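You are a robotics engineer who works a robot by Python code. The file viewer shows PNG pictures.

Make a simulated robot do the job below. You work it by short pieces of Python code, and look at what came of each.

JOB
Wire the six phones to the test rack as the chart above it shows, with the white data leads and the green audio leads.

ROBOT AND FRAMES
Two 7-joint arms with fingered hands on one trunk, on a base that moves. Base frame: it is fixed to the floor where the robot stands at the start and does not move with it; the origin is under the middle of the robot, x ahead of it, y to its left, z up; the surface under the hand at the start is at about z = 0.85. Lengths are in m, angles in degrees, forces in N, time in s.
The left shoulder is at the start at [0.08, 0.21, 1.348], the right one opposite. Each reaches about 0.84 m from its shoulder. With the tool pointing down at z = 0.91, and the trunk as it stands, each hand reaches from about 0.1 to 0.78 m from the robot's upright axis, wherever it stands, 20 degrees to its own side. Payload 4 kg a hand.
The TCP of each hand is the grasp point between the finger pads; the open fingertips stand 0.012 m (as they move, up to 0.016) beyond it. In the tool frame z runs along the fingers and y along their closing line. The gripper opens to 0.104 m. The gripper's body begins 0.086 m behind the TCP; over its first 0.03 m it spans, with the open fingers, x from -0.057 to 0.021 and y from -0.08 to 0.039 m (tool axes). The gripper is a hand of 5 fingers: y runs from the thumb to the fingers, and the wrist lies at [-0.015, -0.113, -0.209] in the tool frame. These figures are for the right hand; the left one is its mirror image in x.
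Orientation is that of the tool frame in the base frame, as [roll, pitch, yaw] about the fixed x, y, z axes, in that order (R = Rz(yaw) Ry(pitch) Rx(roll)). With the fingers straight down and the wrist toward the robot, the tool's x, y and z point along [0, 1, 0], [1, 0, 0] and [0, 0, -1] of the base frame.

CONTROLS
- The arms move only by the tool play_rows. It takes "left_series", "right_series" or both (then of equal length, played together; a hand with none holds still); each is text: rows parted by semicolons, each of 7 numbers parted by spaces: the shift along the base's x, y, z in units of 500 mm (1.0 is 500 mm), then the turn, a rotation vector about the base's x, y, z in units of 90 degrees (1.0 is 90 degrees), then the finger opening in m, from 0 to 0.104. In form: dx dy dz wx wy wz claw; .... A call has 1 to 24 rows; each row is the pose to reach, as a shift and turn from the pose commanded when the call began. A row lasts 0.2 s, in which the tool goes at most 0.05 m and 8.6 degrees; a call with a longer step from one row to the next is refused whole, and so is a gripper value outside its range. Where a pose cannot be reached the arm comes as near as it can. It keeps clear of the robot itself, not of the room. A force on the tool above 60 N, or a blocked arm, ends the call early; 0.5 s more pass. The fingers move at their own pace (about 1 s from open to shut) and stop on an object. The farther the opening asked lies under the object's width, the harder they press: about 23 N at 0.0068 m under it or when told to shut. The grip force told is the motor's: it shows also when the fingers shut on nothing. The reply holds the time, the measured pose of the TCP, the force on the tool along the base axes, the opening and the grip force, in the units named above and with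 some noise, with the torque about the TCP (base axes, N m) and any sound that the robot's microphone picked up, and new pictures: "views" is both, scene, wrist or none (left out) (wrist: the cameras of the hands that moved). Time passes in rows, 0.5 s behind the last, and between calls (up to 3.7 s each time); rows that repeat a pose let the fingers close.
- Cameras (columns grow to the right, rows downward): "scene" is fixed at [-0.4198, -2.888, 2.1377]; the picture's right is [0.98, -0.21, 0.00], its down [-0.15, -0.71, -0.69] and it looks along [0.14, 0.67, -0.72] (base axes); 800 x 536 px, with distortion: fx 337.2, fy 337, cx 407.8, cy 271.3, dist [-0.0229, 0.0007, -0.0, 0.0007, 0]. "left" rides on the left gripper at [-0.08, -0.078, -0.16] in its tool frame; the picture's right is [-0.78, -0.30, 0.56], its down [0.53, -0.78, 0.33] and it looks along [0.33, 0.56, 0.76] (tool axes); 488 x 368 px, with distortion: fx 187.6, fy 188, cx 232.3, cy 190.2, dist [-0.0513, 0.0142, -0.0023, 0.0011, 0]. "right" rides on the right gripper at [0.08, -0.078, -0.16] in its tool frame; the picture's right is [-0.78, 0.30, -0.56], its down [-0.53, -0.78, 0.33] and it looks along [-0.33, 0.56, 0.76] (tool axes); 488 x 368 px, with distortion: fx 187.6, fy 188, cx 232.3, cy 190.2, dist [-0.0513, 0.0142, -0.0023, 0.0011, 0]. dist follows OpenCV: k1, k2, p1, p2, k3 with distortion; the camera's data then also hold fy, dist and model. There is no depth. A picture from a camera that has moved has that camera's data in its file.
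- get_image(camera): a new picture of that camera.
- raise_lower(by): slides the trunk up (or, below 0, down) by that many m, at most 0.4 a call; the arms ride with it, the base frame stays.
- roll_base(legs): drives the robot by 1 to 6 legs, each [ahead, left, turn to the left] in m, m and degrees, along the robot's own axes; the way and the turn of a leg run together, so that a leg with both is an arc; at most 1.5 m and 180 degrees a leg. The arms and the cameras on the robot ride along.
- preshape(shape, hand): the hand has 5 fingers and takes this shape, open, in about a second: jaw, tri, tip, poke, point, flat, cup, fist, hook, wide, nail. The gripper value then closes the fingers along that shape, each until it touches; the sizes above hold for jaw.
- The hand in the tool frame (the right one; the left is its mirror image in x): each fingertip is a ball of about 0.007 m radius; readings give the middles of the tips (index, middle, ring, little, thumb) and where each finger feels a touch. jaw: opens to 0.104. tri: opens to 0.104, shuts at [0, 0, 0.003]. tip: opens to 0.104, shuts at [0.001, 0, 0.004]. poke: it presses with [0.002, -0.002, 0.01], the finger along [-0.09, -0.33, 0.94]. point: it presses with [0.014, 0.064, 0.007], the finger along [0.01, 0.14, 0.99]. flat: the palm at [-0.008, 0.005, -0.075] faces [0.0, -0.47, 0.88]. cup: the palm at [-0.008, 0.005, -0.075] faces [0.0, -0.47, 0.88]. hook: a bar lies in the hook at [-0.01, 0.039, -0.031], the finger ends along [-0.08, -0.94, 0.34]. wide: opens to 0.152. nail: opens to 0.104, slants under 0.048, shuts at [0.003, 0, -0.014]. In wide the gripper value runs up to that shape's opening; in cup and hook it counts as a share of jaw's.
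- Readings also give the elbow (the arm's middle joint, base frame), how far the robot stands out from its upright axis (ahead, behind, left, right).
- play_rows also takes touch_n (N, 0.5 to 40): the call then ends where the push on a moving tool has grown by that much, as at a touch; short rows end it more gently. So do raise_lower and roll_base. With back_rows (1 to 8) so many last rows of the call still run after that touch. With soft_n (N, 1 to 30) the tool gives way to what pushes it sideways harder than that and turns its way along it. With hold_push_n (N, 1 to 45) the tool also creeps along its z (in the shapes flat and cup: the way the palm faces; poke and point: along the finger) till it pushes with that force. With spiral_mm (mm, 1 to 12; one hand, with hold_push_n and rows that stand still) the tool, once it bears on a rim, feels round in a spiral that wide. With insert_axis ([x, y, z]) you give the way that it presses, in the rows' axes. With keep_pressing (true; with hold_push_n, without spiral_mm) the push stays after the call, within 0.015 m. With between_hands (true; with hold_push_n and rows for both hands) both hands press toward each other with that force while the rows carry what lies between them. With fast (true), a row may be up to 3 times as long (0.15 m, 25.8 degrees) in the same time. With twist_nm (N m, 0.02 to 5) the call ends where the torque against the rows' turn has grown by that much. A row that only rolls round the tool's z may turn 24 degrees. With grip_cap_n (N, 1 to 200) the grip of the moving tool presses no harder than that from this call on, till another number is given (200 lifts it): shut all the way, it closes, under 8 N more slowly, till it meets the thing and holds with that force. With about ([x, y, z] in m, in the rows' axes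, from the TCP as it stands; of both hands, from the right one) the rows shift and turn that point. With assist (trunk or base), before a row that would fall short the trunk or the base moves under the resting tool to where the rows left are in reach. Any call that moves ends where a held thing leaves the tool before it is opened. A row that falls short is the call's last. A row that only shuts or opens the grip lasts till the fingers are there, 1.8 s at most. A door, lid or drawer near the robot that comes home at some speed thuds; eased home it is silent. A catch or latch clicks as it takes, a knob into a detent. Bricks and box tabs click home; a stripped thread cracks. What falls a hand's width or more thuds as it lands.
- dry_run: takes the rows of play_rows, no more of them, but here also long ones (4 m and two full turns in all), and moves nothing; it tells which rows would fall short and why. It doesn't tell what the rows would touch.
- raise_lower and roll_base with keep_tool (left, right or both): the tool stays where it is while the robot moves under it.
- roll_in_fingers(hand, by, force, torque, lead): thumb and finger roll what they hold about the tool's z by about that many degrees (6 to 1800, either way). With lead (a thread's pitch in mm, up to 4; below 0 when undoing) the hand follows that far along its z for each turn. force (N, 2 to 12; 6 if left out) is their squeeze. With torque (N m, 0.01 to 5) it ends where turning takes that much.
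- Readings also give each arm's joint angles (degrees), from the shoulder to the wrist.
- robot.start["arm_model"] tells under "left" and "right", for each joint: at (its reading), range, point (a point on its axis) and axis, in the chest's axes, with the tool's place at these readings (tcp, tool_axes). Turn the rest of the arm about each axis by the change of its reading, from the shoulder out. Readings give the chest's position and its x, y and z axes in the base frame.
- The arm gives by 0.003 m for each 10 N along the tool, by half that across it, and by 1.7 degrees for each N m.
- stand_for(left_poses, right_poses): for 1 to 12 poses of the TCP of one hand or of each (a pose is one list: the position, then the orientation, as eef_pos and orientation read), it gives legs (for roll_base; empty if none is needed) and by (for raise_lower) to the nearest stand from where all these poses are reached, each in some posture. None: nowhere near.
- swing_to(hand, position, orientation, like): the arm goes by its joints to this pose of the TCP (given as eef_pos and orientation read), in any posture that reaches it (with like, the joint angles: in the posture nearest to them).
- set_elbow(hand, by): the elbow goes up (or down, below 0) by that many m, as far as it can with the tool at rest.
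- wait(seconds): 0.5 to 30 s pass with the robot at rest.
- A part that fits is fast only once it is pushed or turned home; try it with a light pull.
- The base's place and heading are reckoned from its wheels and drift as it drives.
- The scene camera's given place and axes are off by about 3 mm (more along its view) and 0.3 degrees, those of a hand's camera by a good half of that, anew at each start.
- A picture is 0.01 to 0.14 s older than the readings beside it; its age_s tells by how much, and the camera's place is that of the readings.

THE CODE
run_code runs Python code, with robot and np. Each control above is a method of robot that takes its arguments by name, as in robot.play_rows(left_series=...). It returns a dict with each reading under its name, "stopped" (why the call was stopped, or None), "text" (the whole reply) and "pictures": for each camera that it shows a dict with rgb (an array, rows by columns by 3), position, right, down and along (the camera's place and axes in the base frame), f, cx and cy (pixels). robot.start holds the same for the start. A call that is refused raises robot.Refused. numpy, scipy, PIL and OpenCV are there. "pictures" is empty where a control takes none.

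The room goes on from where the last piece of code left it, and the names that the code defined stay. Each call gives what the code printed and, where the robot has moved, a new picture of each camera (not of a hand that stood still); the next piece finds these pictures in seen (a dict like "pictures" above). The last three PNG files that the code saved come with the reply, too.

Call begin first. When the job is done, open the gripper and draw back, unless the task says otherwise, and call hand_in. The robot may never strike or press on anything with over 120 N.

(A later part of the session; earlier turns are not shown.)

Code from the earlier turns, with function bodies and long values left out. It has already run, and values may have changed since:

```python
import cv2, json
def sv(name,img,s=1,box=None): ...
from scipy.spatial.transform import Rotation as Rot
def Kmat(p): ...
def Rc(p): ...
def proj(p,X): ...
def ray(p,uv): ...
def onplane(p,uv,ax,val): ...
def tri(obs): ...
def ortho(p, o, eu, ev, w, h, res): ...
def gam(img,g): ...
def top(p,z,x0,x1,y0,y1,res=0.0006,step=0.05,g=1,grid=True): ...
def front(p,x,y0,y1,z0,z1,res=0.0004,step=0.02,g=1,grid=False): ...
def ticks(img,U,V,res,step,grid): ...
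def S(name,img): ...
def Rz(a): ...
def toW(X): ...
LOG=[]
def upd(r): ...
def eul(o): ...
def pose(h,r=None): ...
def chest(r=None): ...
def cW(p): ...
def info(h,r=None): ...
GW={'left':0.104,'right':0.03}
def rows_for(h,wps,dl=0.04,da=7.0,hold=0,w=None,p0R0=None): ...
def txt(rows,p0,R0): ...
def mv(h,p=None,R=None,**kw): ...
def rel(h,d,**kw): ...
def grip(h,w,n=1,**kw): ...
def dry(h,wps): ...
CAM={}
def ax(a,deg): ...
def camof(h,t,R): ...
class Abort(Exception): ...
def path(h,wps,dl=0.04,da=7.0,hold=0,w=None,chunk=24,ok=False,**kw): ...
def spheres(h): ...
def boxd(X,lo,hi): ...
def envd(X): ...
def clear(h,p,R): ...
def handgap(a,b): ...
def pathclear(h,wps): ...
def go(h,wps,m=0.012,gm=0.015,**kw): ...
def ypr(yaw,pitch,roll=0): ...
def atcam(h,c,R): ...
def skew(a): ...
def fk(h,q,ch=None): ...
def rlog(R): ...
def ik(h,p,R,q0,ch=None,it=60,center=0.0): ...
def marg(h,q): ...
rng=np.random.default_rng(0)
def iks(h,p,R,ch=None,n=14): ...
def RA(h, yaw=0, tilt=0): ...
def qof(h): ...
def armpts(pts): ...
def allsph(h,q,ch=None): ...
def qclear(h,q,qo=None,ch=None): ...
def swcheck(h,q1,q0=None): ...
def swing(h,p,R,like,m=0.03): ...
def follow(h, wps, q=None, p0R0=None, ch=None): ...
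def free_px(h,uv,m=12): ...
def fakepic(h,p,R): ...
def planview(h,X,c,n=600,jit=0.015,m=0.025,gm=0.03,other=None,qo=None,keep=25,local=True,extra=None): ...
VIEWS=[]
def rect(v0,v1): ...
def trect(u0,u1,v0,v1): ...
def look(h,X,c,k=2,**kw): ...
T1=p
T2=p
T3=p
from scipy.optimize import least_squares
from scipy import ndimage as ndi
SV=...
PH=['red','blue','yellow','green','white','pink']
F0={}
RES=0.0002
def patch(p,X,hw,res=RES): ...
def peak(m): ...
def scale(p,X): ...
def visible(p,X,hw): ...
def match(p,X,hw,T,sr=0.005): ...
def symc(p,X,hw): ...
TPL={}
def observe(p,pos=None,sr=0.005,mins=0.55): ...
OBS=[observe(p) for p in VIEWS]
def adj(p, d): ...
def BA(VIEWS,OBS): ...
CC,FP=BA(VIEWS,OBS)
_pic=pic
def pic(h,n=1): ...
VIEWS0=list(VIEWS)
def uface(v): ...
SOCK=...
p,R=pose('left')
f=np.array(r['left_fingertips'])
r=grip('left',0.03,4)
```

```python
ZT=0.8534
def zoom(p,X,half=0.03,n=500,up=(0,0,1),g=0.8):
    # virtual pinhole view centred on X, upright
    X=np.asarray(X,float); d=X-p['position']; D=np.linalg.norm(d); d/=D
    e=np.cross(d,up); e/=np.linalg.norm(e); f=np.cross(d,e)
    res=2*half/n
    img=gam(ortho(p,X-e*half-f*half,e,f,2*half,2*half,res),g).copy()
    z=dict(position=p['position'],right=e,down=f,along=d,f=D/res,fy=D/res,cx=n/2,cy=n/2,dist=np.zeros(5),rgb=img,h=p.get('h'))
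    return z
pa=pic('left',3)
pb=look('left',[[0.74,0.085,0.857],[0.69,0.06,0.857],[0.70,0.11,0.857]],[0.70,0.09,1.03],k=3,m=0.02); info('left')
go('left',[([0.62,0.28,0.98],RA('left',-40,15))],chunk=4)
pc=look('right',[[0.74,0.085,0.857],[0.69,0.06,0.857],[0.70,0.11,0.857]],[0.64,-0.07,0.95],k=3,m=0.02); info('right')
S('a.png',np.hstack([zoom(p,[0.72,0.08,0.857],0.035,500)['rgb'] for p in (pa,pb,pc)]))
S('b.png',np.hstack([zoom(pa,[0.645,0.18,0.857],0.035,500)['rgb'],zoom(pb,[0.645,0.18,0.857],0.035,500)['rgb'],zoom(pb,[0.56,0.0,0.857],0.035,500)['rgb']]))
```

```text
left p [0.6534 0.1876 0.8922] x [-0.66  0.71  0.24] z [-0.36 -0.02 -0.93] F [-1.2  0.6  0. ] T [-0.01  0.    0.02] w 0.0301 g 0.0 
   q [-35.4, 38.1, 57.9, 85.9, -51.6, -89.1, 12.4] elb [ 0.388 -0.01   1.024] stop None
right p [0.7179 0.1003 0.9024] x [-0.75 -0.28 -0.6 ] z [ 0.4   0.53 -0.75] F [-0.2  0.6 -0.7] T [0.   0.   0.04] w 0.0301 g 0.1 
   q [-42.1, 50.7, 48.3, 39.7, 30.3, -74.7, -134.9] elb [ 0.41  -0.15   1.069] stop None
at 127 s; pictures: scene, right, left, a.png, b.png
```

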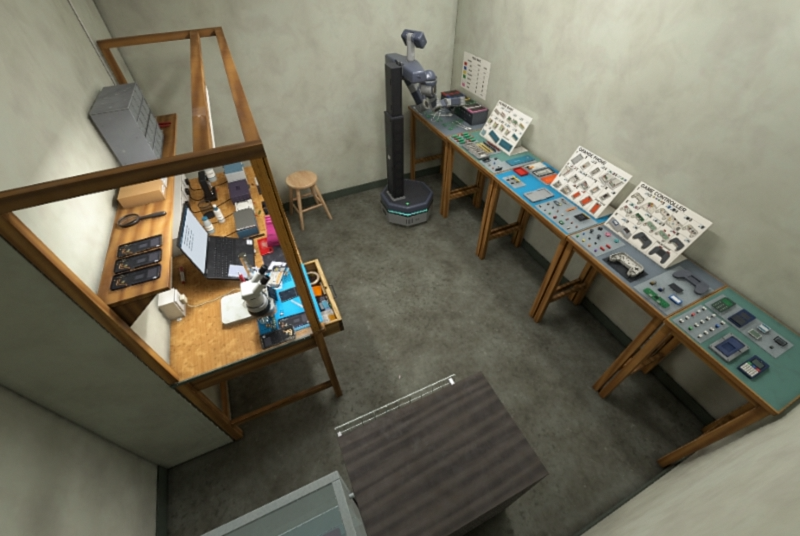

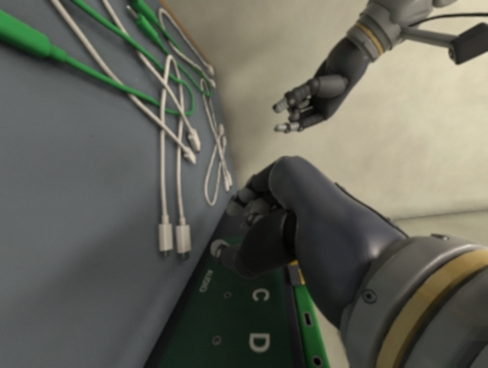

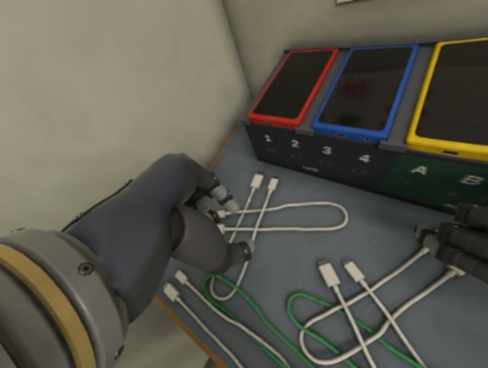

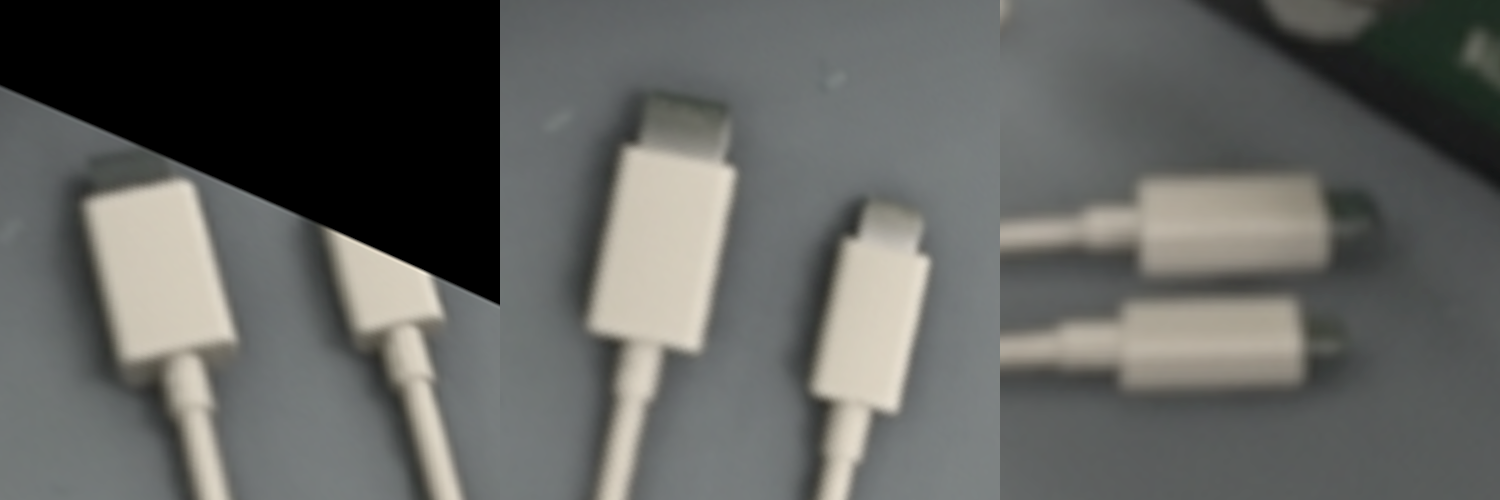

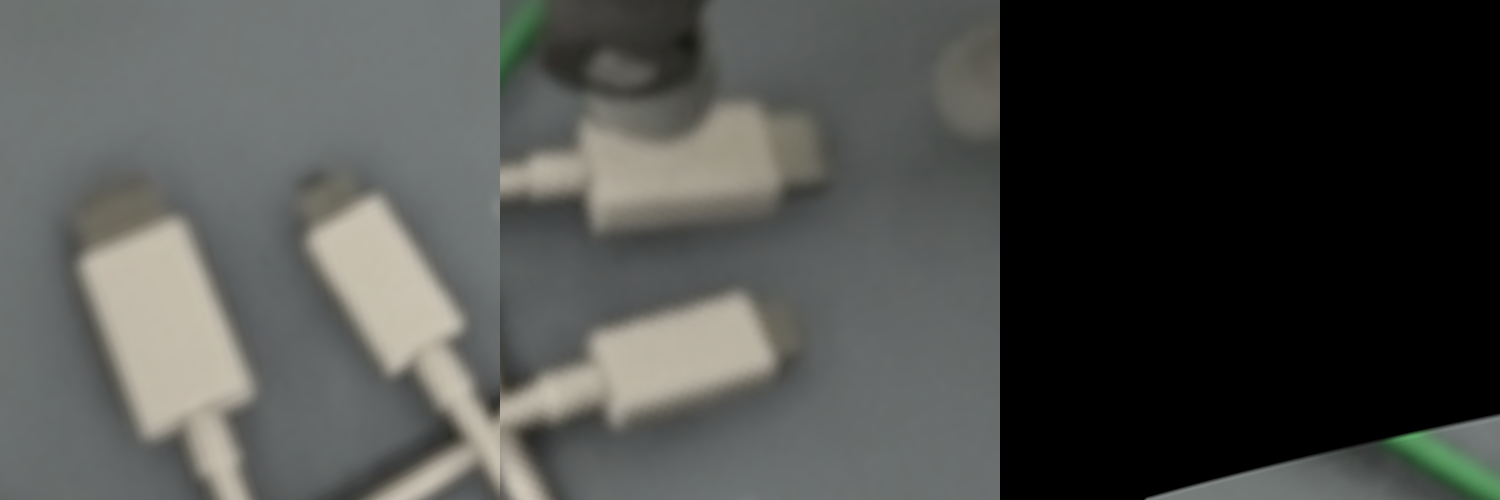

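```python
DIM={'A':dict(L=0.026,W=0.016,H=0.008,l=0.009,w=0.012,h=0.0045),'C':dict(L=0.022,W=0.012,H=0.007,l=0.006,w=0.0084,h=0.0026),'J':dict(L=0.024,W=0.009,H=0.009,l=0.014,w=0.0035,h=0.0035)}
def boxpts(x0,x1,w,h): return np.array([[x,y*w/2,z*h/2] for x in (x0,x1) for y in (-1,1) for z in (-1,1)])
def cylpts(x0,x1,d,n=20): return np.array([[x,d/2*np.cos(a),d/2*np.sin(a)] for x in (x0,x1) for a in np.arange(n)*2*np.pi/n])
def rboxpts(x0,x1,w,h,r=0.0012):
    return np.array([[x,sy*(w/2-r+r*np.cos(a)),sz*(h/2-r+r*np.sin(a))] for x in (x0,x1) for sy in (-1,1) for sz in (-1,1) for a in (0,np.pi/4,np.pi/2)])
def parts(kind,d=None):
    d=d or DIM[kind]
    if kind=='J': return [cylpts(-d['L'],0,d['W']),cylpts(0,d['l'],d['w'],10),cylpts(-d['L']-0.009,-d['L'],0.006,10)]
    return [rboxpts(-d['L'],0,d['W'],d['H']),boxpts(0,d['l'],d['w'],d['h']),cylpts(-d['L']-0.009,-d['L'],0.006,10)]
def chan(p,kind):
    a=p['rgb'].astype(np.float32)
    if kind=='J': return (a[...,1]-0.5*(a[...,0]+a[...,2]))*2.5
    return a.mean(2)+1.0*(a[...,0]-a[...,2])*0
def fingersph(h,t,R,w):
    # rough spheres of thumb and index in shape tip
    y=w/2+0.007; L=[([0,y,0.0035],0.0078),([0,-y,0.003],0.0078),([0,y+0.003,-0.004],0.0085),([0,-y-0.003,-0.004],0.0085),([0,y+0.007,-0.012],0.009),([0,-y-0.007,-0.012],0.0095),([0,y+0.011,-0.022],0.010),([0,-y-0.012,-0.022],0.011),([0,-y-0.016,-0.034],0.014)]
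    return [(t+R@np.array(a),r) for a,r in L]
def hidden(p,X,sph):
    o=p['position']; d=X-o; D=np.linalg.norm(d,axis=1); d=d/D[:,None]; m=np.zeros(len(X),bool)
    for c,r in sph:
        s=d@(c-o); b=np.linalg.norm(c-o-s[:,None]*d,axis=1); m|=(b<r+0.0006)&(s<D+0.004)
    return m
def edgesamp(p,kind,c,R,sph,sr,d=None,use=(0,)):
    PT=parts(kind,d); UV=[proj(p,c+x@R.T) for x in PT]
    if not all(np.isfinite(u).all() for u in UV): return None
    HL=[cv2.convexHull(u.astype(np.float32)) for u in UV]; out=[]
    for pi in use:
        idx=cv2.convexHull(UV[pi].astype(np.float32),returnPoints=False).ravel(); cen=UV[pi].mean(0)
        ss=[]
        for a,b in zip(idx,np.roll(idx,-1)):
            e=UV[pi][b]-UV[pi][a]; ln=np.linalg.norm(e)
            if ln<(1.0 if kind=='J' else 3): continue
            n=np.array([e[1],-e[0]])/ln
            if n@(UV[pi][a]-cen)<0: n=-n
            ts=[0.5] if ln<3.5 else np.linspace(1.2/ln,1-1.2/ln,max(2,int(ln/1.0)))
            for t in ts:
                uv=UV[pi][a]+e*t
                if any(cv2.pointPolygonTest(HL[j],tuple(map(float,uv+n*0.7)),True)>-1.0 for j in range(3) if j!=pi): continue
                ss.append((a,b,t,n,uv))
        if not ss: continue
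        a=np.array([s[0] for s in ss]);b=np.array([s[1] for s in ss]);t=np.array([s[2] for s in ss]);n=np.array([s[3] for s in ss])
        X=c+(PT[pi][a]*(1-t[:,None])+PT[pi][b]*t[:,None])@R.T; uv=proj(p,X)
        ok=~hidden(p,X,sph)&(uv[:,0]>4)&(uv[:,0]<483)&(uv[:,1]>4)&(uv[:,1]<363)
        o=np.arange(-sr-0.5,sr+0.51,0.1); Q=uv[:,None]+n[:,None]*o[None,:,None]
        I=cv2.remap(chan(p,kind),Q[...,0].astype(np.float32),Q[...,1].astype(np.float32),cv2.INTER_CUBIC)
        g=-ndi.gaussian_filter1d(I,4,axis=1,order=1,mode='nearest')*10
        k=(g*np.exp(-0.5*(o/(sr*1.5))**2)).argmax(1)
        gm=g[np.arange(len(k)),k]; ok&=(k>3)&(k<len(o)-4)&(gm>5)
        w=np.clip(g-0.6*gm[:,None],0,None)*(np.abs(o[None]-o[k][:,None])<1.0); off=(w*o).sum(1)/np.maximum(w.sum(1),1e-9)
        out.append((pi,a[ok],b[ok],t[ok],n[ok],(uv+n*off[:,None])[ok],np.clip(gm[ok]/20,0.3,1)))
    return out
def fitplug(ps,kind,c,R,sph=(),sp=(0.005,0.005,0.005),sa=(10,10,10),dims=False,srs=(3,2,1.5,1,1),verbose=True):
    c0=np.array(c,float);R0=R.copy(); x=np.zeros(10); d0=dict(DIM[kind]); sp=np.array(sp);sa=np.radians(sa)
    def st(x):
        d=dict(d0)
        if dims: d['L']+=x[6]*1e-3;d['W']+=x[7]*1e-3;d['H']+=x[8]*1e-3
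        return c0+R0@x[:3]*1e-3,R0@cv2.Rodrigues(np.radians(x[3:6]))[0],d
    for sr in srs:
        c,R,d=st(x); E=[(p,edgesamp(p,kind,c,R,sph,sr,d)) for p in ps]
        def f(x,full=True):
            c,R,d=st(x); PT=parts(kind,d); r=[]
            for p,es in E:
                for pi,a,b,t,n,uv,w in es or []:
                    X=c+(PT[pi][a]*(1-t[:,None])+PT[pi][b]*t[:,None])@R.T
                    r.append((((proj(p,X)-uv)*n).sum(1)+x[9])*w/0.25)
            if not full: return r
            return np.concatenate(r+[x[:3]*1e-3/sp,np.radians(x[3:6])/sa,x[6:9]/3,[x[9]/0.1]])
        s=least_squares(f,x,loss='soft_l1',f_scale=1.0); x=s.x
    c,R,d=st(x); cov=np.linalg.inv(s.jac.T@s.jac)
    if verbose: print(kind,'front',(c*1000).round(1),'ypr',hpr(R),'n',[len(r) for r in f(x,False)],'rms',[round(float(np.sqrt((r**2).mean()))*0.25,2) for r in f(x,False) if len(r)],'sd',(2*np.sqrt(np.diag(cov))[:6]).round(1),('dims',x[6:].round(2)) if dims else '')
    return c,R
def hpr(R):
    y,p,r=Rot.from_matrix(R).as_euler('ZYX',degrees=True); return np.array([y,-p,r]).round(1)   # heading, nose up, roll
def PR(yaw,pitch=0,roll=0): return Rot.from_euler('ZYX',[yaw,-pitch,roll],degrees=True).as_matrix()
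def overlay(p,kind,c,R,half=0.028,n=460,pts=(),up=(0,0,1),at=None,draw=True):
    z=zoom(p,c-R[:,0]*0.006 if at is None else at,half,n,up=up); im=z['rgb']
    if draw:
      for x in parts(kind)[:2]:
        hl=cv2.convexHull(proj(z,c+x@R.T).astype(np.float32)); cv2.polylines(im,[np.round(hl*16).astype(np.int32)],True,(255,0,0),1,cv2.LINE_AA,4)
    for X in pts: cv2.drawMarker(im,tuple(np.round(proj(z,X)).astype(int).tolist()),(0,255,255),cv2.MARKER_CROSS,12,1)
    return im
def pnp(p,verbose=True,sr=0.004):
    pos={k:X for k,X in FP.items() if k[0] in 'LDAS' and k not in('S8','Dred','L8')}
    pos.update({k:X for k,X in FP.items() if k[0]=='c'})
    o=observe(p,pos,sr); ks=list(o)
    if len(ks)<3:
        if verbose: print('pnp: few',ks)
        return p
    sg=np.array([0.7e-3]*3+[np.radians(0.15)]*3)
    f=lambda d:np.r_[(proj(adj(p,d*sg),np.array([pos[k] for k in ks]))-np.array([o[k] for k in ks])).ravel()/0.12,d]
    s=least_squares(f,np.zeros(6),loss='soft_l1'); q=adj(p,s.x*sg)
    if verbose: print('pnp',len(ks),'shift',((q['position']-p['position'])*1000).round(2),'rot',(s.x[3:]*0.15).round(2),'rms',round(float(np.sqrt((s.fun[:-6]**2).mean())*0.12),2))
    return q
pa,pb,pc=pnp(pa),pnp(pb),pnp(pc)
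cA,RAa=fitplug([pa,pb,pc],'A',[0.739,0.085,0.8574],PR(-23),dims=True)
cC,RCc=fitplug([pb,pc],'C',[0.720,0.059,0.857],PR(-25),dims=True)
S('a.png',np.vstack([np.hstack([overlay(p,k,c,R) for p in (pa,pb,pc)]) for k,c,R in (('A',cA,RAa),('C',cC,RCc))]))
```

```text
pnp: few ['Dblue', 'Ablue']
pnp 4 shift [-1.35 -0.23 -0.99] rot [-0.09 -0.1  -0.2 ] rms 0.08
pnp: few []
A front [738.3  85.9 854.5] ypr [-23.6  -0.    6.9] n [71, 61, 44] rms [0.32, 0.74, 0.1] sd [0.9 0.1 0.2 3.5 1.  0.6] ('dims', array([-2.01, -0.98, -0.84,  0.07]))
C front [716.   60.6 854.5] ypr [-26.4   0.1  -2.2] n [69, 55] rms [0.13, 0.19] sd [ 0.5  0.1  0.2 18.7  0.7  0.4] ('dims', array([ 1.48,  0.14, -0.35, -0.01]))
at 127 s; pictures: a.png
```

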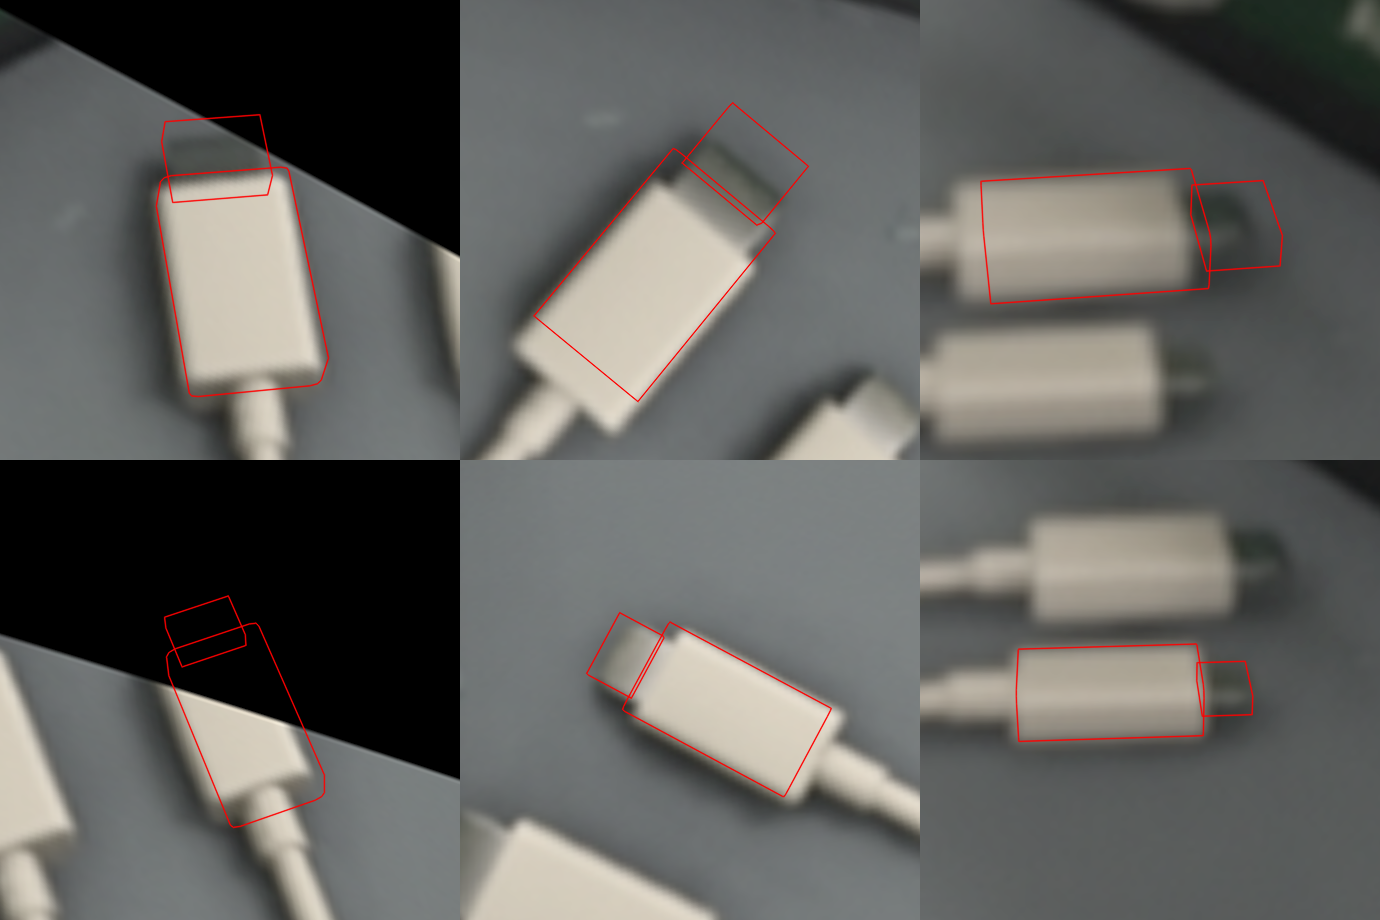

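```python
def silh(p,kind,c,R,sph,d=None,pi=0):
    PT=parts(kind,d); UV=[proj(p,c+x@R.T) for x in PT]
    if not all(np.isfinite(u).all() for u in UV): return None
    HL=[cv2.convexHull(u.astype(np.float32)) for u in UV]
    infront=(p['position']-c)@R[:,0]>0.02
    others=[j for j in ((1,2) if infront and kind!='J' else (2,))] if pi==0 else [0]
    idx=cv2.convexHull(UV[pi].astype(np.float32),returnPoints=False).ravel(); cen=UV[pi].mean(0); ss=[]
    for a,b in zip(idx,np.roll(idx,-1)):
        e=UV[pi][b]-UV[pi][a]; ln=np.linalg.norm(e)
        if ln<(0.9 if kind=='J' else 2.0): continue
        n=np.array([e[1],-e[0]])/ln
        if n@(UV[pi][a]-cen)<0: n=-n
        for t in ([0.5] if ln<3 else np.linspace(0.8/ln,1-0.8/ln,max(2,int(ln/0.9)))):
            uv=UV[pi][a]+e*t
            if any(cv2.pointPolygonTest(HL[j],tuple(map(float,uv+n*0.7)),True)>-0.6 for j in others): continue
            ss.append((a,b,t,n))
    if not ss: return None
    a,b,t,n=[np.array([s[i] for s in ss]) for i in range(4)]
    Xl=PT[pi][a]*(1-t[:,None])+PT[pi][b]*t[:,None]; X=c+Xl@R.T; uv=proj(p,X)
    ok=~hidden(p,X,sph)&(uv[:,0]>4)&(uv[:,0]<483)&(uv[:,1]>4)&(uv[:,1]<363)
    if not ok.any(): return None
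    return a[ok],b[ok],t[ok],n[ok],Xl[ok],uv[ok]
def samp(I,Q): return cv2.remap(I,Q[...,0].astype(np.float32),Q[...,1].astype(np.float32),cv2.INTER_CUBIC)
def edgesamp(p,kind,c,R,sph,sr,d=None):
    s=silh(p,kind,c,R,sph,d)
    if s is None: return []
    a,b,t,n,Xl,uv=s
    o=np.arange(-sr-0.5,sr+0.51,0.1); I=samp(chan(p,kind),uv[:,None]+n[:,None]*o[None,:,None])
    g=-ndi.gaussian_filter1d(I,4,axis=1,order=1,mode='nearest')*10
    k=(g*np.exp(-0.5*(o/(sr*1.5))**2)).argmax(1)
    gm=g[np.arange(len(k)),k]; ok=(k>3)&(k<len(o)-4)&(gm>4)
    w=np.clip(g-0.6*gm[:,None],0,None)*(np.abs(o[None]-o[k][:,None])<1.0); off=(w*o).sum(1)/np.maximum(w.sum(1),1e-9)
    return [(0,a[ok],b[ok],t[ok],n[ok],(uv+n*off[:,None])[ok],np.clip(gm[ok]/20,0.3,1))] if ok.any() else []
def coarse(ps,kind,c,R,sph,sp,sa,N=400):
    c=np.array(c,float); sg=np.r_[sp,np.radians(sa)]; c0,R0=c.copy(),R.copy(); x=np.zeros(6); L=DIM[kind]['L']
    mid=np.array([-L/2,0,0])
    for it,(k,bl) in enumerate([(1,1.3),(0.6,1.0),(0.35,0.7),(0.2,0.5)]):
        cand=x+rng.normal(size=(N,6))*sg*k; cand[0]=x
        Rs=R0@Rot.from_rotvec(cand[:,3:]).as_matrix(); cs=c0+R0@mid+cand[:,:3]@R0.T-Rs@mid
        sc=-0.5*((cand/sg)**2).sum(1)*0.15
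        for p in ps:
            s=silh(p,kind,cs[0],Rs[0],sph)
            if s is None: continue
            n,Xl=s[3],s[4]; I=cv2.GaussianBlur(chan(p,kind),(0,0),bl)
            uv=np.nan_to_num(proj(p,cs[:,None]+np.einsum('nij,kj->nki',Rs,Xl)))
            dd=samp(I,uv-n*1.0)-samp(I,uv+n*1.0)
            # weight the short sides as much as the long ones
            ax2=proj(p,np.array([cs[0],cs[0]+Rs[0][:,0]*0.005])); e=ax2[1]-ax2[0]; e/=np.linalg.norm(e)
            w=1+2*np.abs(n@e); sc=sc+(np.clip(dd,-20,45)*w).sum(1)/w.sum()
        b=sc.argmax(); x=cand[b]; c,R=cs[b],Rs[b]
    return c,R
_fit=fitplug
def fitplug(ps,kind,c,R,sph=(),sp=(0.004,0.004,0.003),sa=(6,6,8),init=True,**kw):
    if init:
        c1,R1=coarse(ps,kind,c,R,sph,sp,sa)
        # keep the prior where the views say nothing
        c,R=c1,R1
    return _fit(ps,kind,c,R,sph,sp,sa,srs=(2,1.5,1,1),**kw)
cA,RAa=fitplug([pb,pc],'A',[0.735,0.087,0.855],PR(-23),sa=(1,1,5),dims=True)
cC,RCc=fitplug([pb,pc],'C',[0.716,0.0606,0.855],PR(-25),sa=(1,1,5),dims=True)
S('a.png',np.vstack([np.hstack([overlay(p,k,c,R) for p in (pa,pb,pc)]) for k,c,R in (('A',cA,RAa),('C',cC,RCc))]))
T1c,T2c,T3c=[adj(p,CC[int(p['h']=='right')]) for p in (T1,T2,T3)]
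fitplug([pa,T1c,T2c],'A',[0.641,0.195,0.855],PR(47),sa=(1,1,5),dims=True);
fitplug([pa,pb,T1c,T2c],'C',[0.656,0.169,0.855],PR(57),sa=(1,1,5),dims=True);
fitplug([T1c,T3c],'J',[0.575,-0.007,0.855],PR(-97),sa=(1,1,5),dims=True);
```

```text
A front [733.7  86.6 855.2] ypr [-24.8   0.3  -0.8] n [106, 74] rms [0.1, 0.39] sd [0.2 0.1 0.2 2.  0.7 0.4] ('dims', array([ 0.04, -0.51,  0.35,  0.04]))
C front [716.   60.6 854.5] ypr [-26.3   0.1  -2.1] n [96, 73] rms [0.16, 0.21] sd [0.2 0.1 0.1 2.  0.6 0.3] ('dims', array([ 1.66,  0.1 , -0.39,  0.  ]))
A front [638.7 195.6 859.1] ypr [47.2 -7.3 -0.2] n [74, 49, 81] rms [0.21, 0.41, 0.09] sd [0.3 0.1 0.8 2.2 2.7 0.5] ('dims', array([ 1.05,  0.02, -6.02, -0.05]))
C front [653.8 170.4 858.7] ypr [56.5 -7.2 -1.3] n [65, 56, 41, 76] rms [0.34, 0.33, 0.37, 0.09] sd [0.4 0.1 0.3 1.5 1.3 0.5] ('dims', array([ 0.38,  0.82, -4.68, -0.16]))
J front [574.9  -3.4 863. ] ypr [-100.    -0.9   -0.4] n [86, 45] rms [0.13, 0.26] sd [0.3 0.1 0.6 2.  2.1 0.5] ('dims', array([-0.38, -1.22,  0.  ,  0.23]))
at 127 s; pictures: a.png
```

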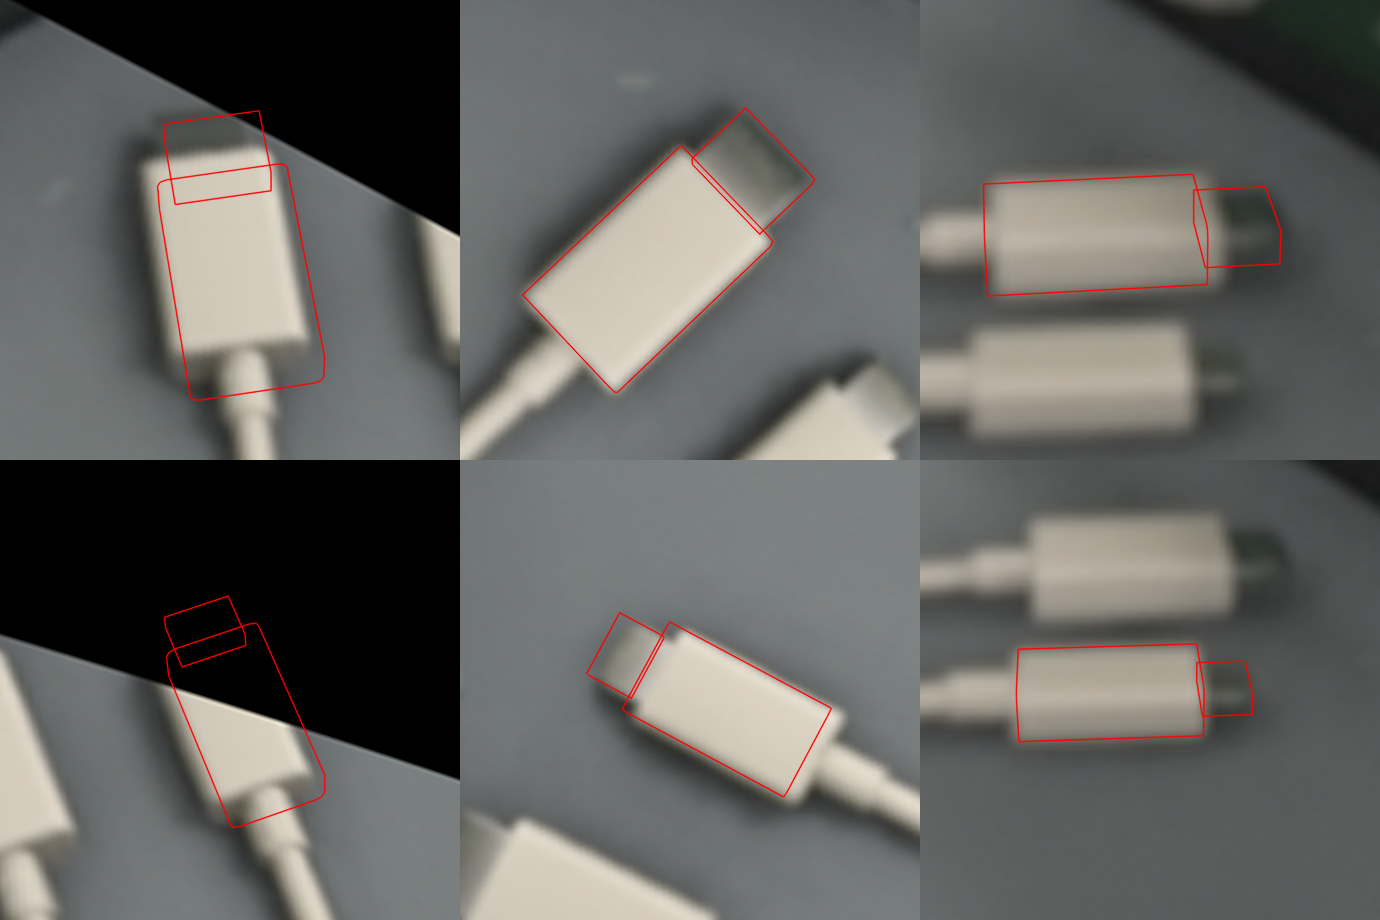

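```python
for p in (pa,pb,pc,T1c,T2c,T3c):
    out=[]
    for k,(X,hw,T,kind) in TPL.items():
        if kind!='t' or k not in FP or not visible(p,FP[k],hw): continue
        sc=scale(p,FP[k])
        if sc<0.15: continue
        Y,s=match(p,FP[k],hw,cv2.GaussianBlur(T,(0,0),max(0.5,2.5/sc-2.0)),0.012)
        if Y is not None: out.append(f"{k} sc{sc:.2f} s{s:.2f} d{((Y-FP[k])*1000)[1:].round(1)} px{(proj(p,Y)-proj(p,FP[k])).round(1)}")
    print(p['h'],p['position'],p['age_s'],out,'\n')
S('a.png',np.vstack([front(p,0.766,-0.1,0.39,0.84,0.99,0.00045,0.02,g=0.7) for p in (pa,pb,pc)]))
```

```text
left [0.6138 0.1658 1.0976] 0.095 ['L1 sc0.46 s0.96 d[-2.7  4.9] px[ 1.2 -2.6]', 'L2 sc0.58 s0.97 d[-1.9  4.6] px[ 1.5 -2.7]', 'L3 sc0.72 s0.97 d[-0.9  4.4] px[ 1.6 -2.8]', 'L4 sc0.83 s0.99 d[-0.1  4.2] px[ 1.9 -3.1]'] 

left [0.71   0.0819 1.0425] 0.112 ['L1 sc0.17 s0.76 d[-1.   1.3] px[-0.7 -0.4]', 'L2 sc0.22 s0.90 d[-0.2  0.3] px[-0.1 -0.1]', 'L3 sc0.31 s0.94 d[-0.3  0.4] px[-0.1 -0.2]', 'L4 sc0.45 s0.97 d[-0.   0.1] px[-0.1 -0.1]', 'LA sc0.73 s0.99 d[-0.  -0.1] px[0.1 0. ]', 'LB sc0.99 s0.99 d[ 0.  -0.1] px[-0.   0.1]'] 

right [ 0.6362 -0.0687  0.9528] 0.107 [] 

left [0.5837 0.1105 1.1458] 0.095 ['L1 sc0.30 s0.95 d[-0.2  1.6] px[-0.5 -0.5]', 'L2 sc0.36 s0.94 d[0.2 1.5] px[-0.6 -0.5]', 'L3 sc0.42 s0.94 d[0.2 1.7] px[-0.6 -0.7]', 'L4 sc0.49 s0.95 d[0.5 2.3] px[-0.8 -1. ]', 'LA sc0.56 s0.97 d[0.8 2.6] px[-0.9 -1.3]', 'LB sc0.60 s0.97 d[1.  2.9] px[-0.9 -1.7]', 'LC sc0.63 s0.98 d[1.3 3.2] px[-0.9 -2. ]'] 

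left [0.5699 0.2379 1.1636] 0.112 ['L1 sc0.49 s0.96 d[-0.   5.2] px[-1.6 -2.1]', 'L2 sc0.55 s0.96 d[0.3 5. ] px[-1.4 -2.4]', 'L3 sc0.61 s0.96 d[0.7 4.8] px[-1.2 -2.8]'] 

right [ 0.6115 -0.142   1.1747] 0.108 ['LB sc0.28 s0.93 d[-0.3  3.2] px[ 1.4 -1. ]', 'LC sc0.29 s0.90 d[-0.5  3.1] px[ 1.3 -0.6]', 'LD sc0.31 s0.92 d[-0.1  3. ] px[ 1.2 -0.6]', 'L5 sc0.33 s0.93 d[0.2 2.5] px[ 1.  -0.4]', 'L6 sc0.34 s0.94 d[0.4 2.3] px[ 0.9 -0.4]']
at 127 s; pictures: a.png
```

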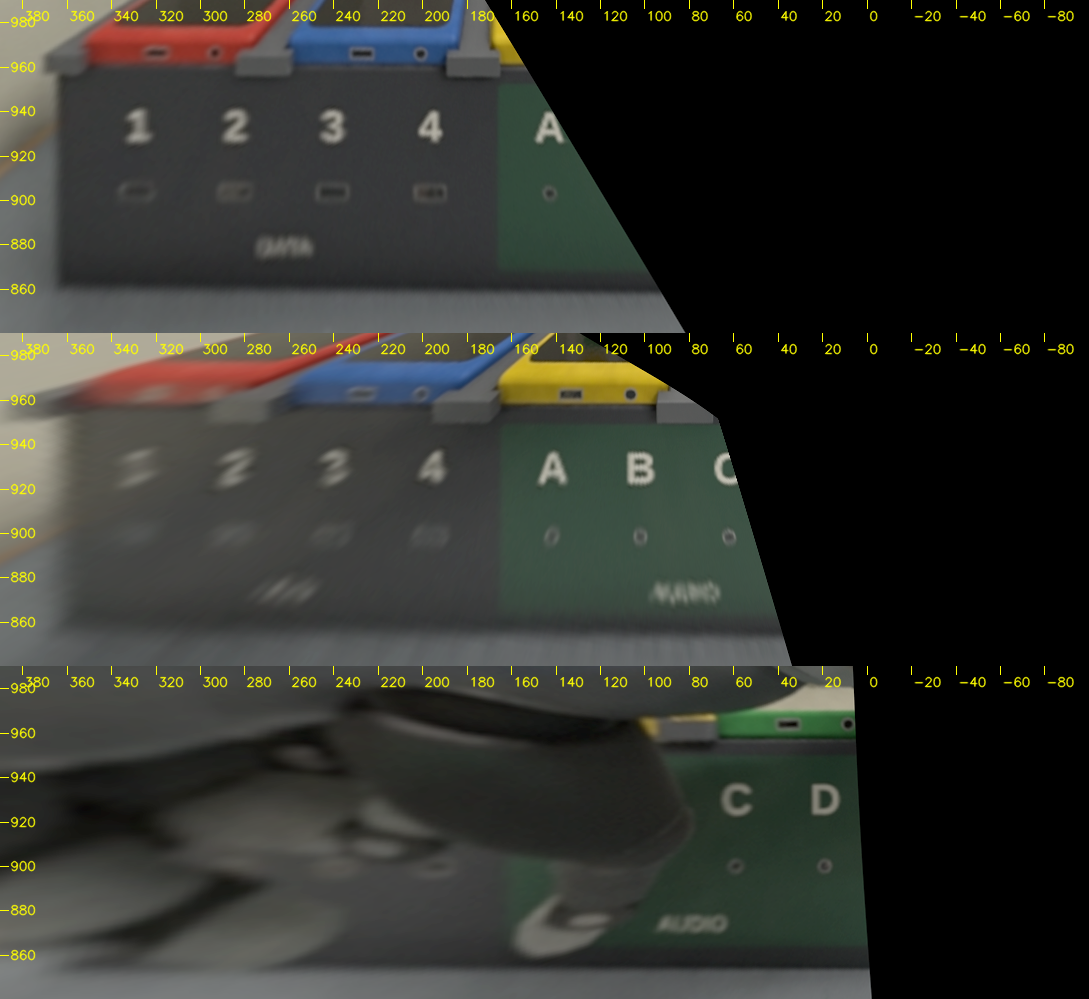

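```python
def unadj(p,d):
    M=cv2.Rodrigues(np.asarray(d[3:],float))[0]@Rc(p); q=dict(p); q['position']=p['position']-M.T@d[:3]; q['right'],q['down'],q['along']=M; return q
RAW=list(VIEWS0)+[unadj(p,CC[int(p['h']=='right')]) for p in VIEWS[len(VIEWS0):]]+[unadj(pa,CC[0])]
def findlog(p):
    h=p['h']; d=[np.linalg.norm(toW(l[h+'_eef_pos'])-p['tcp'][0]) for l in LOG]; l=LOG[int(np.argmin(d))]
    return np.array(l[h+'_joint angles']),chest(l)
for p in RAW: p['q'],p['ch']=findlog(p)
def observe2(p,sr=0.010):
    # first the labels with a wide search, then everything from the corrected pose
    pos={k:FP.get(k,TPL[k][0]) for k in TPL}; o={}
    for k,(X,hw,T,kind) in TPL.items():
        if kind!='t' or not visible(p,pos[k],hw): continue
        sc=scale(p,pos[k])
        if sc<0.25: continue
        Y,s=match(p,pos[k],hw,cv2.GaussianBlur(T,(0,0),max(0.5,2.5/sc-2.0)),sr)
        if Y is not None and s>0.88: o[k]=proj(p,Y)
    ks=list(o)
    if len(ks)>=2:
        sg=np.array([2e-3]*3+[np.radians(0.3)]*3)
        s=least_squares(lambda d:np.r_[(proj(adj(p,d*sg),np.array([pos[k] for k in ks]))-np.array([o[k] for k in ks])).ravel()/0.2,d],np.zeros(6),loss='soft_l1')
        o2=observe(adj(p,s.x*sg),pos,0.0025); o2.update(o); o=o2
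    return o
OBS=[observe2(p) for p in RAW]; print([len(o) for o in OBS])
CC2,FP2=BA(RAW,OBS)
for k in FP2: print(k,(FP2[k]*1000).round(1),end='; ')
for p in RAW: print(p['h'],p['q'])
```

```text
[20, 24, 23, 23, 12, 6, 21, 24, 21, 19, 7, 7, 0, 10]
rms px [0.04, 0.04, 0.04, 0.05, 0.07, 0.04, 0.04, 0.06, 0.06, 0.06, 0.05, 0.07, 0.06]
cam [[-0.838   1.2726  2.3204 -2.2665 -0.2992  0.5463]
 [ 0.4665 -1.8096  1.8474  0.2868 -0.0069 -3.9225]]
[[-0.44 -0.01  0.12 -0.5   0.16  0.1 ]
 [-0.09 -0.25  0.03 -0.12  0.77  0.47]
 [ 0.23  0.16  0.21  0.17 -1.81 -0.5 ]
 [ 0.36  0.17  0.1   0.75  0.63 -0.65]
 [ 0.29 -0.01 -0.35  1.59 -0.59  2.08]
 [ 0.42  0.16  0.26 -0.92  0.82  0.83]
 [ 0.02 -0.03 -0.56  0.62  0.92  0.19]
 [ 0.24  0.25  0.01  0.04 -0.03 -0.39]
 [-0.52  0.37 -0.12 -0.08 -0.33  0.66]
 [ 0.3  -1.13  0.39  0.18  0.27 -0.45]
 [-0.08  0.04  0.3  -0.69 -0.8  -0.74]
 [-0.16 -0.47  0.04 -0.04  0.26 -1.7 ]
 [ 0.    0.    0.   -0.    0.    0.  ]
 [-0.86  0.24 -0.39 -1.37 -0.69 -0.23]]
L1 [768.3 333.  927.8]; S1 [768.  332.6 897.9]; L2 [768.1 287.6 928. ]; S2 [767.8 287.6 898.2]; L3 [768.1 242.4 928.1]; S3 [767.6 242.6 898.2]; L4 [768.  197.4 928.3]; S4 [767.4 197.6 898.3]; LA [767.9 142.  929.3]; SA [767.5 142.7 898.3]; LB [767.8 102.1 929.4]; SB [767.5 102.7 898.4]; LC [767.8  61.5 927.5]; LD [767.7  21.5 927.8]; L5 [767.5 -32.5 928.3]; S5 [767.1 -32.3 898.6]; L6 [767.3 -77.4 928.7]; S6 [766.9 -77.3 898.7]; L7 [ 767.5 -122.4  929. ]; S7 [ 767.  -122.4  898.6]; L8 [ 768.2 -167.7  928.1]; Dred [767.7 324.  962.4]; Ared [767.8 297.  962.3]; Dblue [767.7 229.2 962.4]; Ablue [767.6 202.2 962.5]; Dyellow [767.6 134.3 962.4]; Ayellow [767.5 107.3 962.5]; Dgreen [767.4  39.2 962.6]; Agreen [767.3  12.3 962.5]; Dwhite [767.2 -55.7 962.7]; Awhite [767.1 -82.8 962.7]; Dpink [ 768.3 -151.   962.3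]; Apink [ 768.9 -178.5  962. ]; cc0 [ 937.4  156.5 1234.9]; cd1 [ 937.4   33.5 1196.2]; ca1 [ 936.1  -63.5 1196. ]; cc1 [ 937.4  156.5 1198.3]; cd2 [ 937.3   33.2 1159.6]; ca2 [ 936.3  -63.8 1159.9]; cc2 [ 937.5  156.5 1161.7]; cd3 [ 937.1   32.8 1123.1]; ca3 [ 936.3  -64.  1123.2]; cc3 [ 937.4  156.5 1125.2]; cd4 [ 937.3   35.3 1078.3]; ca4 [ 936.3  -64.2 1086.9]; cc4 [ 937.2  156.5 1088.6]; cd5 [ 937.2   32.3 1050. ]; cc5 [ 937.4  156.5 1052.1]; left [-91.5 -35.2  89.6  77.5   9.1   9.5 -18.3]
left [-79.2 -10.6  82.   98.9 -12.7 -20.6 -35. ]
left [-97.7 -24.9  82.3  89.   -7.1  -1.7 -34.9]
left [-82.1 -10.7  65.3  95.6 -71.8 -11.1  31.4]
left [-56.2  11.2  77.4 113.6 -16.1 -87.    8.4]
left [-10.5  30.4  61.9 105.1 -25.2 -91.8 -34.6]
right [-51.1   9.1  35.2  89.9 -34.6 -24.6  -7.9]
right [-61.   24.3  42.6  68.9 -65.3  -5.7   0.3]
right [-21.5  12.9  -2.7  89.5   2.6 -32.6 -50. ]
right [-41.7  30.6  -1.5  69.  -26.7 -36.8 -13.2]
right [-18.4  41.2   1.7  74.4  -1.  -99.2 -53.3]
left [-35.4  38.1  57.9  85.9 -51.6 -89.1  12.4]
right [ -42.1   50.7   48.3   39.7   30.3  -74.7 -134.9]
left [-62.2  16.2  85.6 114.6 -31.  -77.4  43.1]
at 127 s; pictures: none, as the robot has not moved
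```

```python
CC=CC2; FP=FP2
def pic(h,n=1):
    p=_pic(h,n); p['q']=qof(h); p['ch']=chest(); q=adj(p,CC[int(h=='right')]); q['raw']=p; return q
def addcal(p):
    RAW.append(p['raw']); OBS.append(observe2(p)); print('obs',len(OBS[-1]))
def settle(h,n=2): return grip(h,GW[h],n)
p0,R0=pose('right')
go('right',[(p0+[-0.04,-0.02,0.04],None)],m=0.005); settle('right'); addcal(pic('right',2)); info('right')
go('right',[([0.66,-0.02,0.97],None)]); settle('right'); addcal(pic('right',2))
for t,R in [([0.66,-0.12,0.93],RA('right',0,25)),([0.62,-0.16,0.95],RA('right',45,20)),([0.66,-0.14,0.98],ypr(10,50)),([0.62,-0.26,1.06],ypr(10,25))]:
    try: go('right',[(t,R)],chunk=6); settle('right'); addcal(pic('right',2)); info('right')
    except Abort as e: print(str(e)[:300])
for t,R in [([0.66,0.32,0.91],RA('left',0,25)),([0.67,0.17,0.91],RA('left',10,25)),([0.66,0.05,0.92],RA('left',0,25)),([0.66,0.12,0.94],RA('left',-45,30)),([0.68,0.25,0.97],RA('left',0,35))]:
    try: go('left',[(t,R)],chunk=4); settle('left'); addcal(pic('left',2)); info('left')
    except Abort as e: print(str(e)[:300])
CC2,FP2=BA(RAW,OBS)
for k in FP2:
    if k[0] in 'SDA': print(k,(FP2[k]*1000).round(1),end='; ')
```

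```text
obs 0
right p [0.6782 0.0798 0.9422] x [-0.75 -0.28 -0.6 ] z [ 0.4   0.53 -0.75] F [-0.4  0.8 -0.6] T [-0.02  0.01  0.02] w 0.0301 g 0.1 
   q [-51.5, 44.0, 51.0, 62.2, 31.6, -84.4, -125.8] elb [ 0.364 -0.144  1.044] stop None
obs 0
obs 7
right p [ 0.6602 -0.1193  0.9293] x [ 0.91 -0.    0.41] z [ 0.41 -0.   -0.91] F [-0.2  0.9  0.2] T [-0.01  0.   -0.01] w 0.0301 g 0.1 
   q [-13.7, 89.6, -123.6, 73.0, 76.9, -95.1, -172.4] elb [ 0.547 -0.257  1.277] stop None
right hand would fall short: row 1, 2 (row 1: joint 3, 7 at its end (1 is at the shoulder); short by 0.014 m and 11.0 degrees; another posture of the arm reaches the last pose; with assist the robot looks for a place from which the rows are in reach)
right fingertips at the last pose, as now bent (b
right hand would fall short: row 2, 3, 4, 5 (row 2: joint 3, 7 at its end (1 is at the shoulder); short by 0.004 m and 7.0 degrees; another posture of the arm reaches the last pose; with assist the robot looks for a place from which the rows are in reach)
right fingertips at the last pose, as now be
right hand would fall short: row 1, 2, 3, 4 (row 1: joint 3, 7 at its end (1 is at the shoulder); short by 0.022 m and 11.0 degrees; another posture of the arm reaches the last pose; with assist the robot looks for a place from which the rows are in reach)
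right fingertips at the last pose, as now b
obs 8
left p [0.6618 0.3196 0.91  ] x [-0.91 -0.   -0.42] z [ 0.42 -0.   -0.91] F [ 0.7 -0.7  1. ] T [0.   0.02 0.02] w 0.0301 g 0.0 
   q [-41.2, 37.6, 85.5, 98.5, -46.9, -56.9, 50.8] elb [ 0.38  -0.027  1.03 ] stop None
clearance (np.float64(0.05), np.int64(0), 'table') handgap -0.051
clearance (np.float64(0.051), np.int64(0), 'table') handgap -0.098
clearance (np.float64(0.053), np.int64(0), 'table') handgap 0.007
obs 7
left p [0.6803 0.2484 0.9706] x [-0.82 -0.   -0.58] z [ 0.58  0.01 -0.82] F [ 0.5  0.3 -0.1] T [ 0.01 -0.02  0.03] w 0.0301 g 0.1 
   q [-57.4, 41.6, 87.9, 108.1, -52.5, -56.2, 61.4] elb [ 0.343 -0.07   1.046] stop None
rms px [0.05, 0.04, 0.05, 0.05, 0.07, 0.04, 0.04, 0.06, 0.06, 0.06, 0.05, 0.07, 0.06, 0.06, 0.03, 0.04]
cam [[ 0.0631  0.6534  2.4007 -2.1071 -0.6885  0.5936]
 [ 0.1811 -0.4928  1.9783 -0.0125  0.4245 -3.8978]]
[[-0.41  0.12  0.27 -0.64  0.09  0.22]
 [-0.22 -0.4   0.05 -0.08  0.56  0.26]
 [ 0.15  0.03  0.44  0.27 -2.03 -0.49]
 [ 0.39 -0.02  0.02  0.98  0.55 -0.76]
 [ 0.27  0.13 -0.46  1.32 -0.3   2.13]
 [ 0.3   0.23  0.21 -1.03  0.86  0.54]
 [-0.1  -0.06 -0.15  0.57  1.17  0.31]
 [-0.12  0.11  0.16  0.17 -0.25 -0.31]
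 [-0.75  0.4  -0.17  0.05 -0.54  0.74]
 [ 0.16 -1.55  0.53  0.25  0.21 -0.47]
 [-0.02  0.05  0.4  -0.79 -1.   -0.51]
 [-0.01 -0.48 -0.17 -0.04  0.63 -1.82]
 [-0.   -0.    0.    0.   -0.   -0.  ]
 [-0.75  0.81 -0.42 -1.84 -0.49  0.04]
 [ 0.   -0.   -0.    0.   -0.   -0.  ]
 [ 0.   -0.   -0.    0.    0.   -0.  ]
 [ 1.06  0.24 -0.81 -0.3   0.58 -0.46]
 [ 0.12 -0.28 -0.07  0.3  -0.2   0.05]
 [-0.03  0.01  0.18 -0.02 -0.33  0.13]]
S1 [769.1 332.4 897.1]; S2 [768.8 287.3 897.3]; S3 [768.6 242.2 897.4]; S4 [768.4 197.1 897.5]; SA [768.4 142.1 897.4]; SB [768.4 102.  897.5]; S5 [768.  -33.4 897.6]; S6 [767.8 -78.6 897.7]; S7 [ 767.9 -123.7  897.7]; Dred [768.6 323.6 961.7]; Ared [768.7 296.7 961.6]; Dblue [768.5 228.6 961.7]; Ablue [768.5 201.6 961.7]; Dyellow [768.5 133.7 961.7]; Ayellow [768.5 106.6 961.7]; Dgreen [768.4  38.3 961.8]; Agreen [768.2  11.3 961.8]; Dwhite [768.1 -56.9 961.9]; Awhite [768.  -84.  961.9]; Dpink [ 768.  -152.2  961.9]; Apink [ 769.9 -180.1  961.1];
at 142 s; pictures: scene, right, left
```

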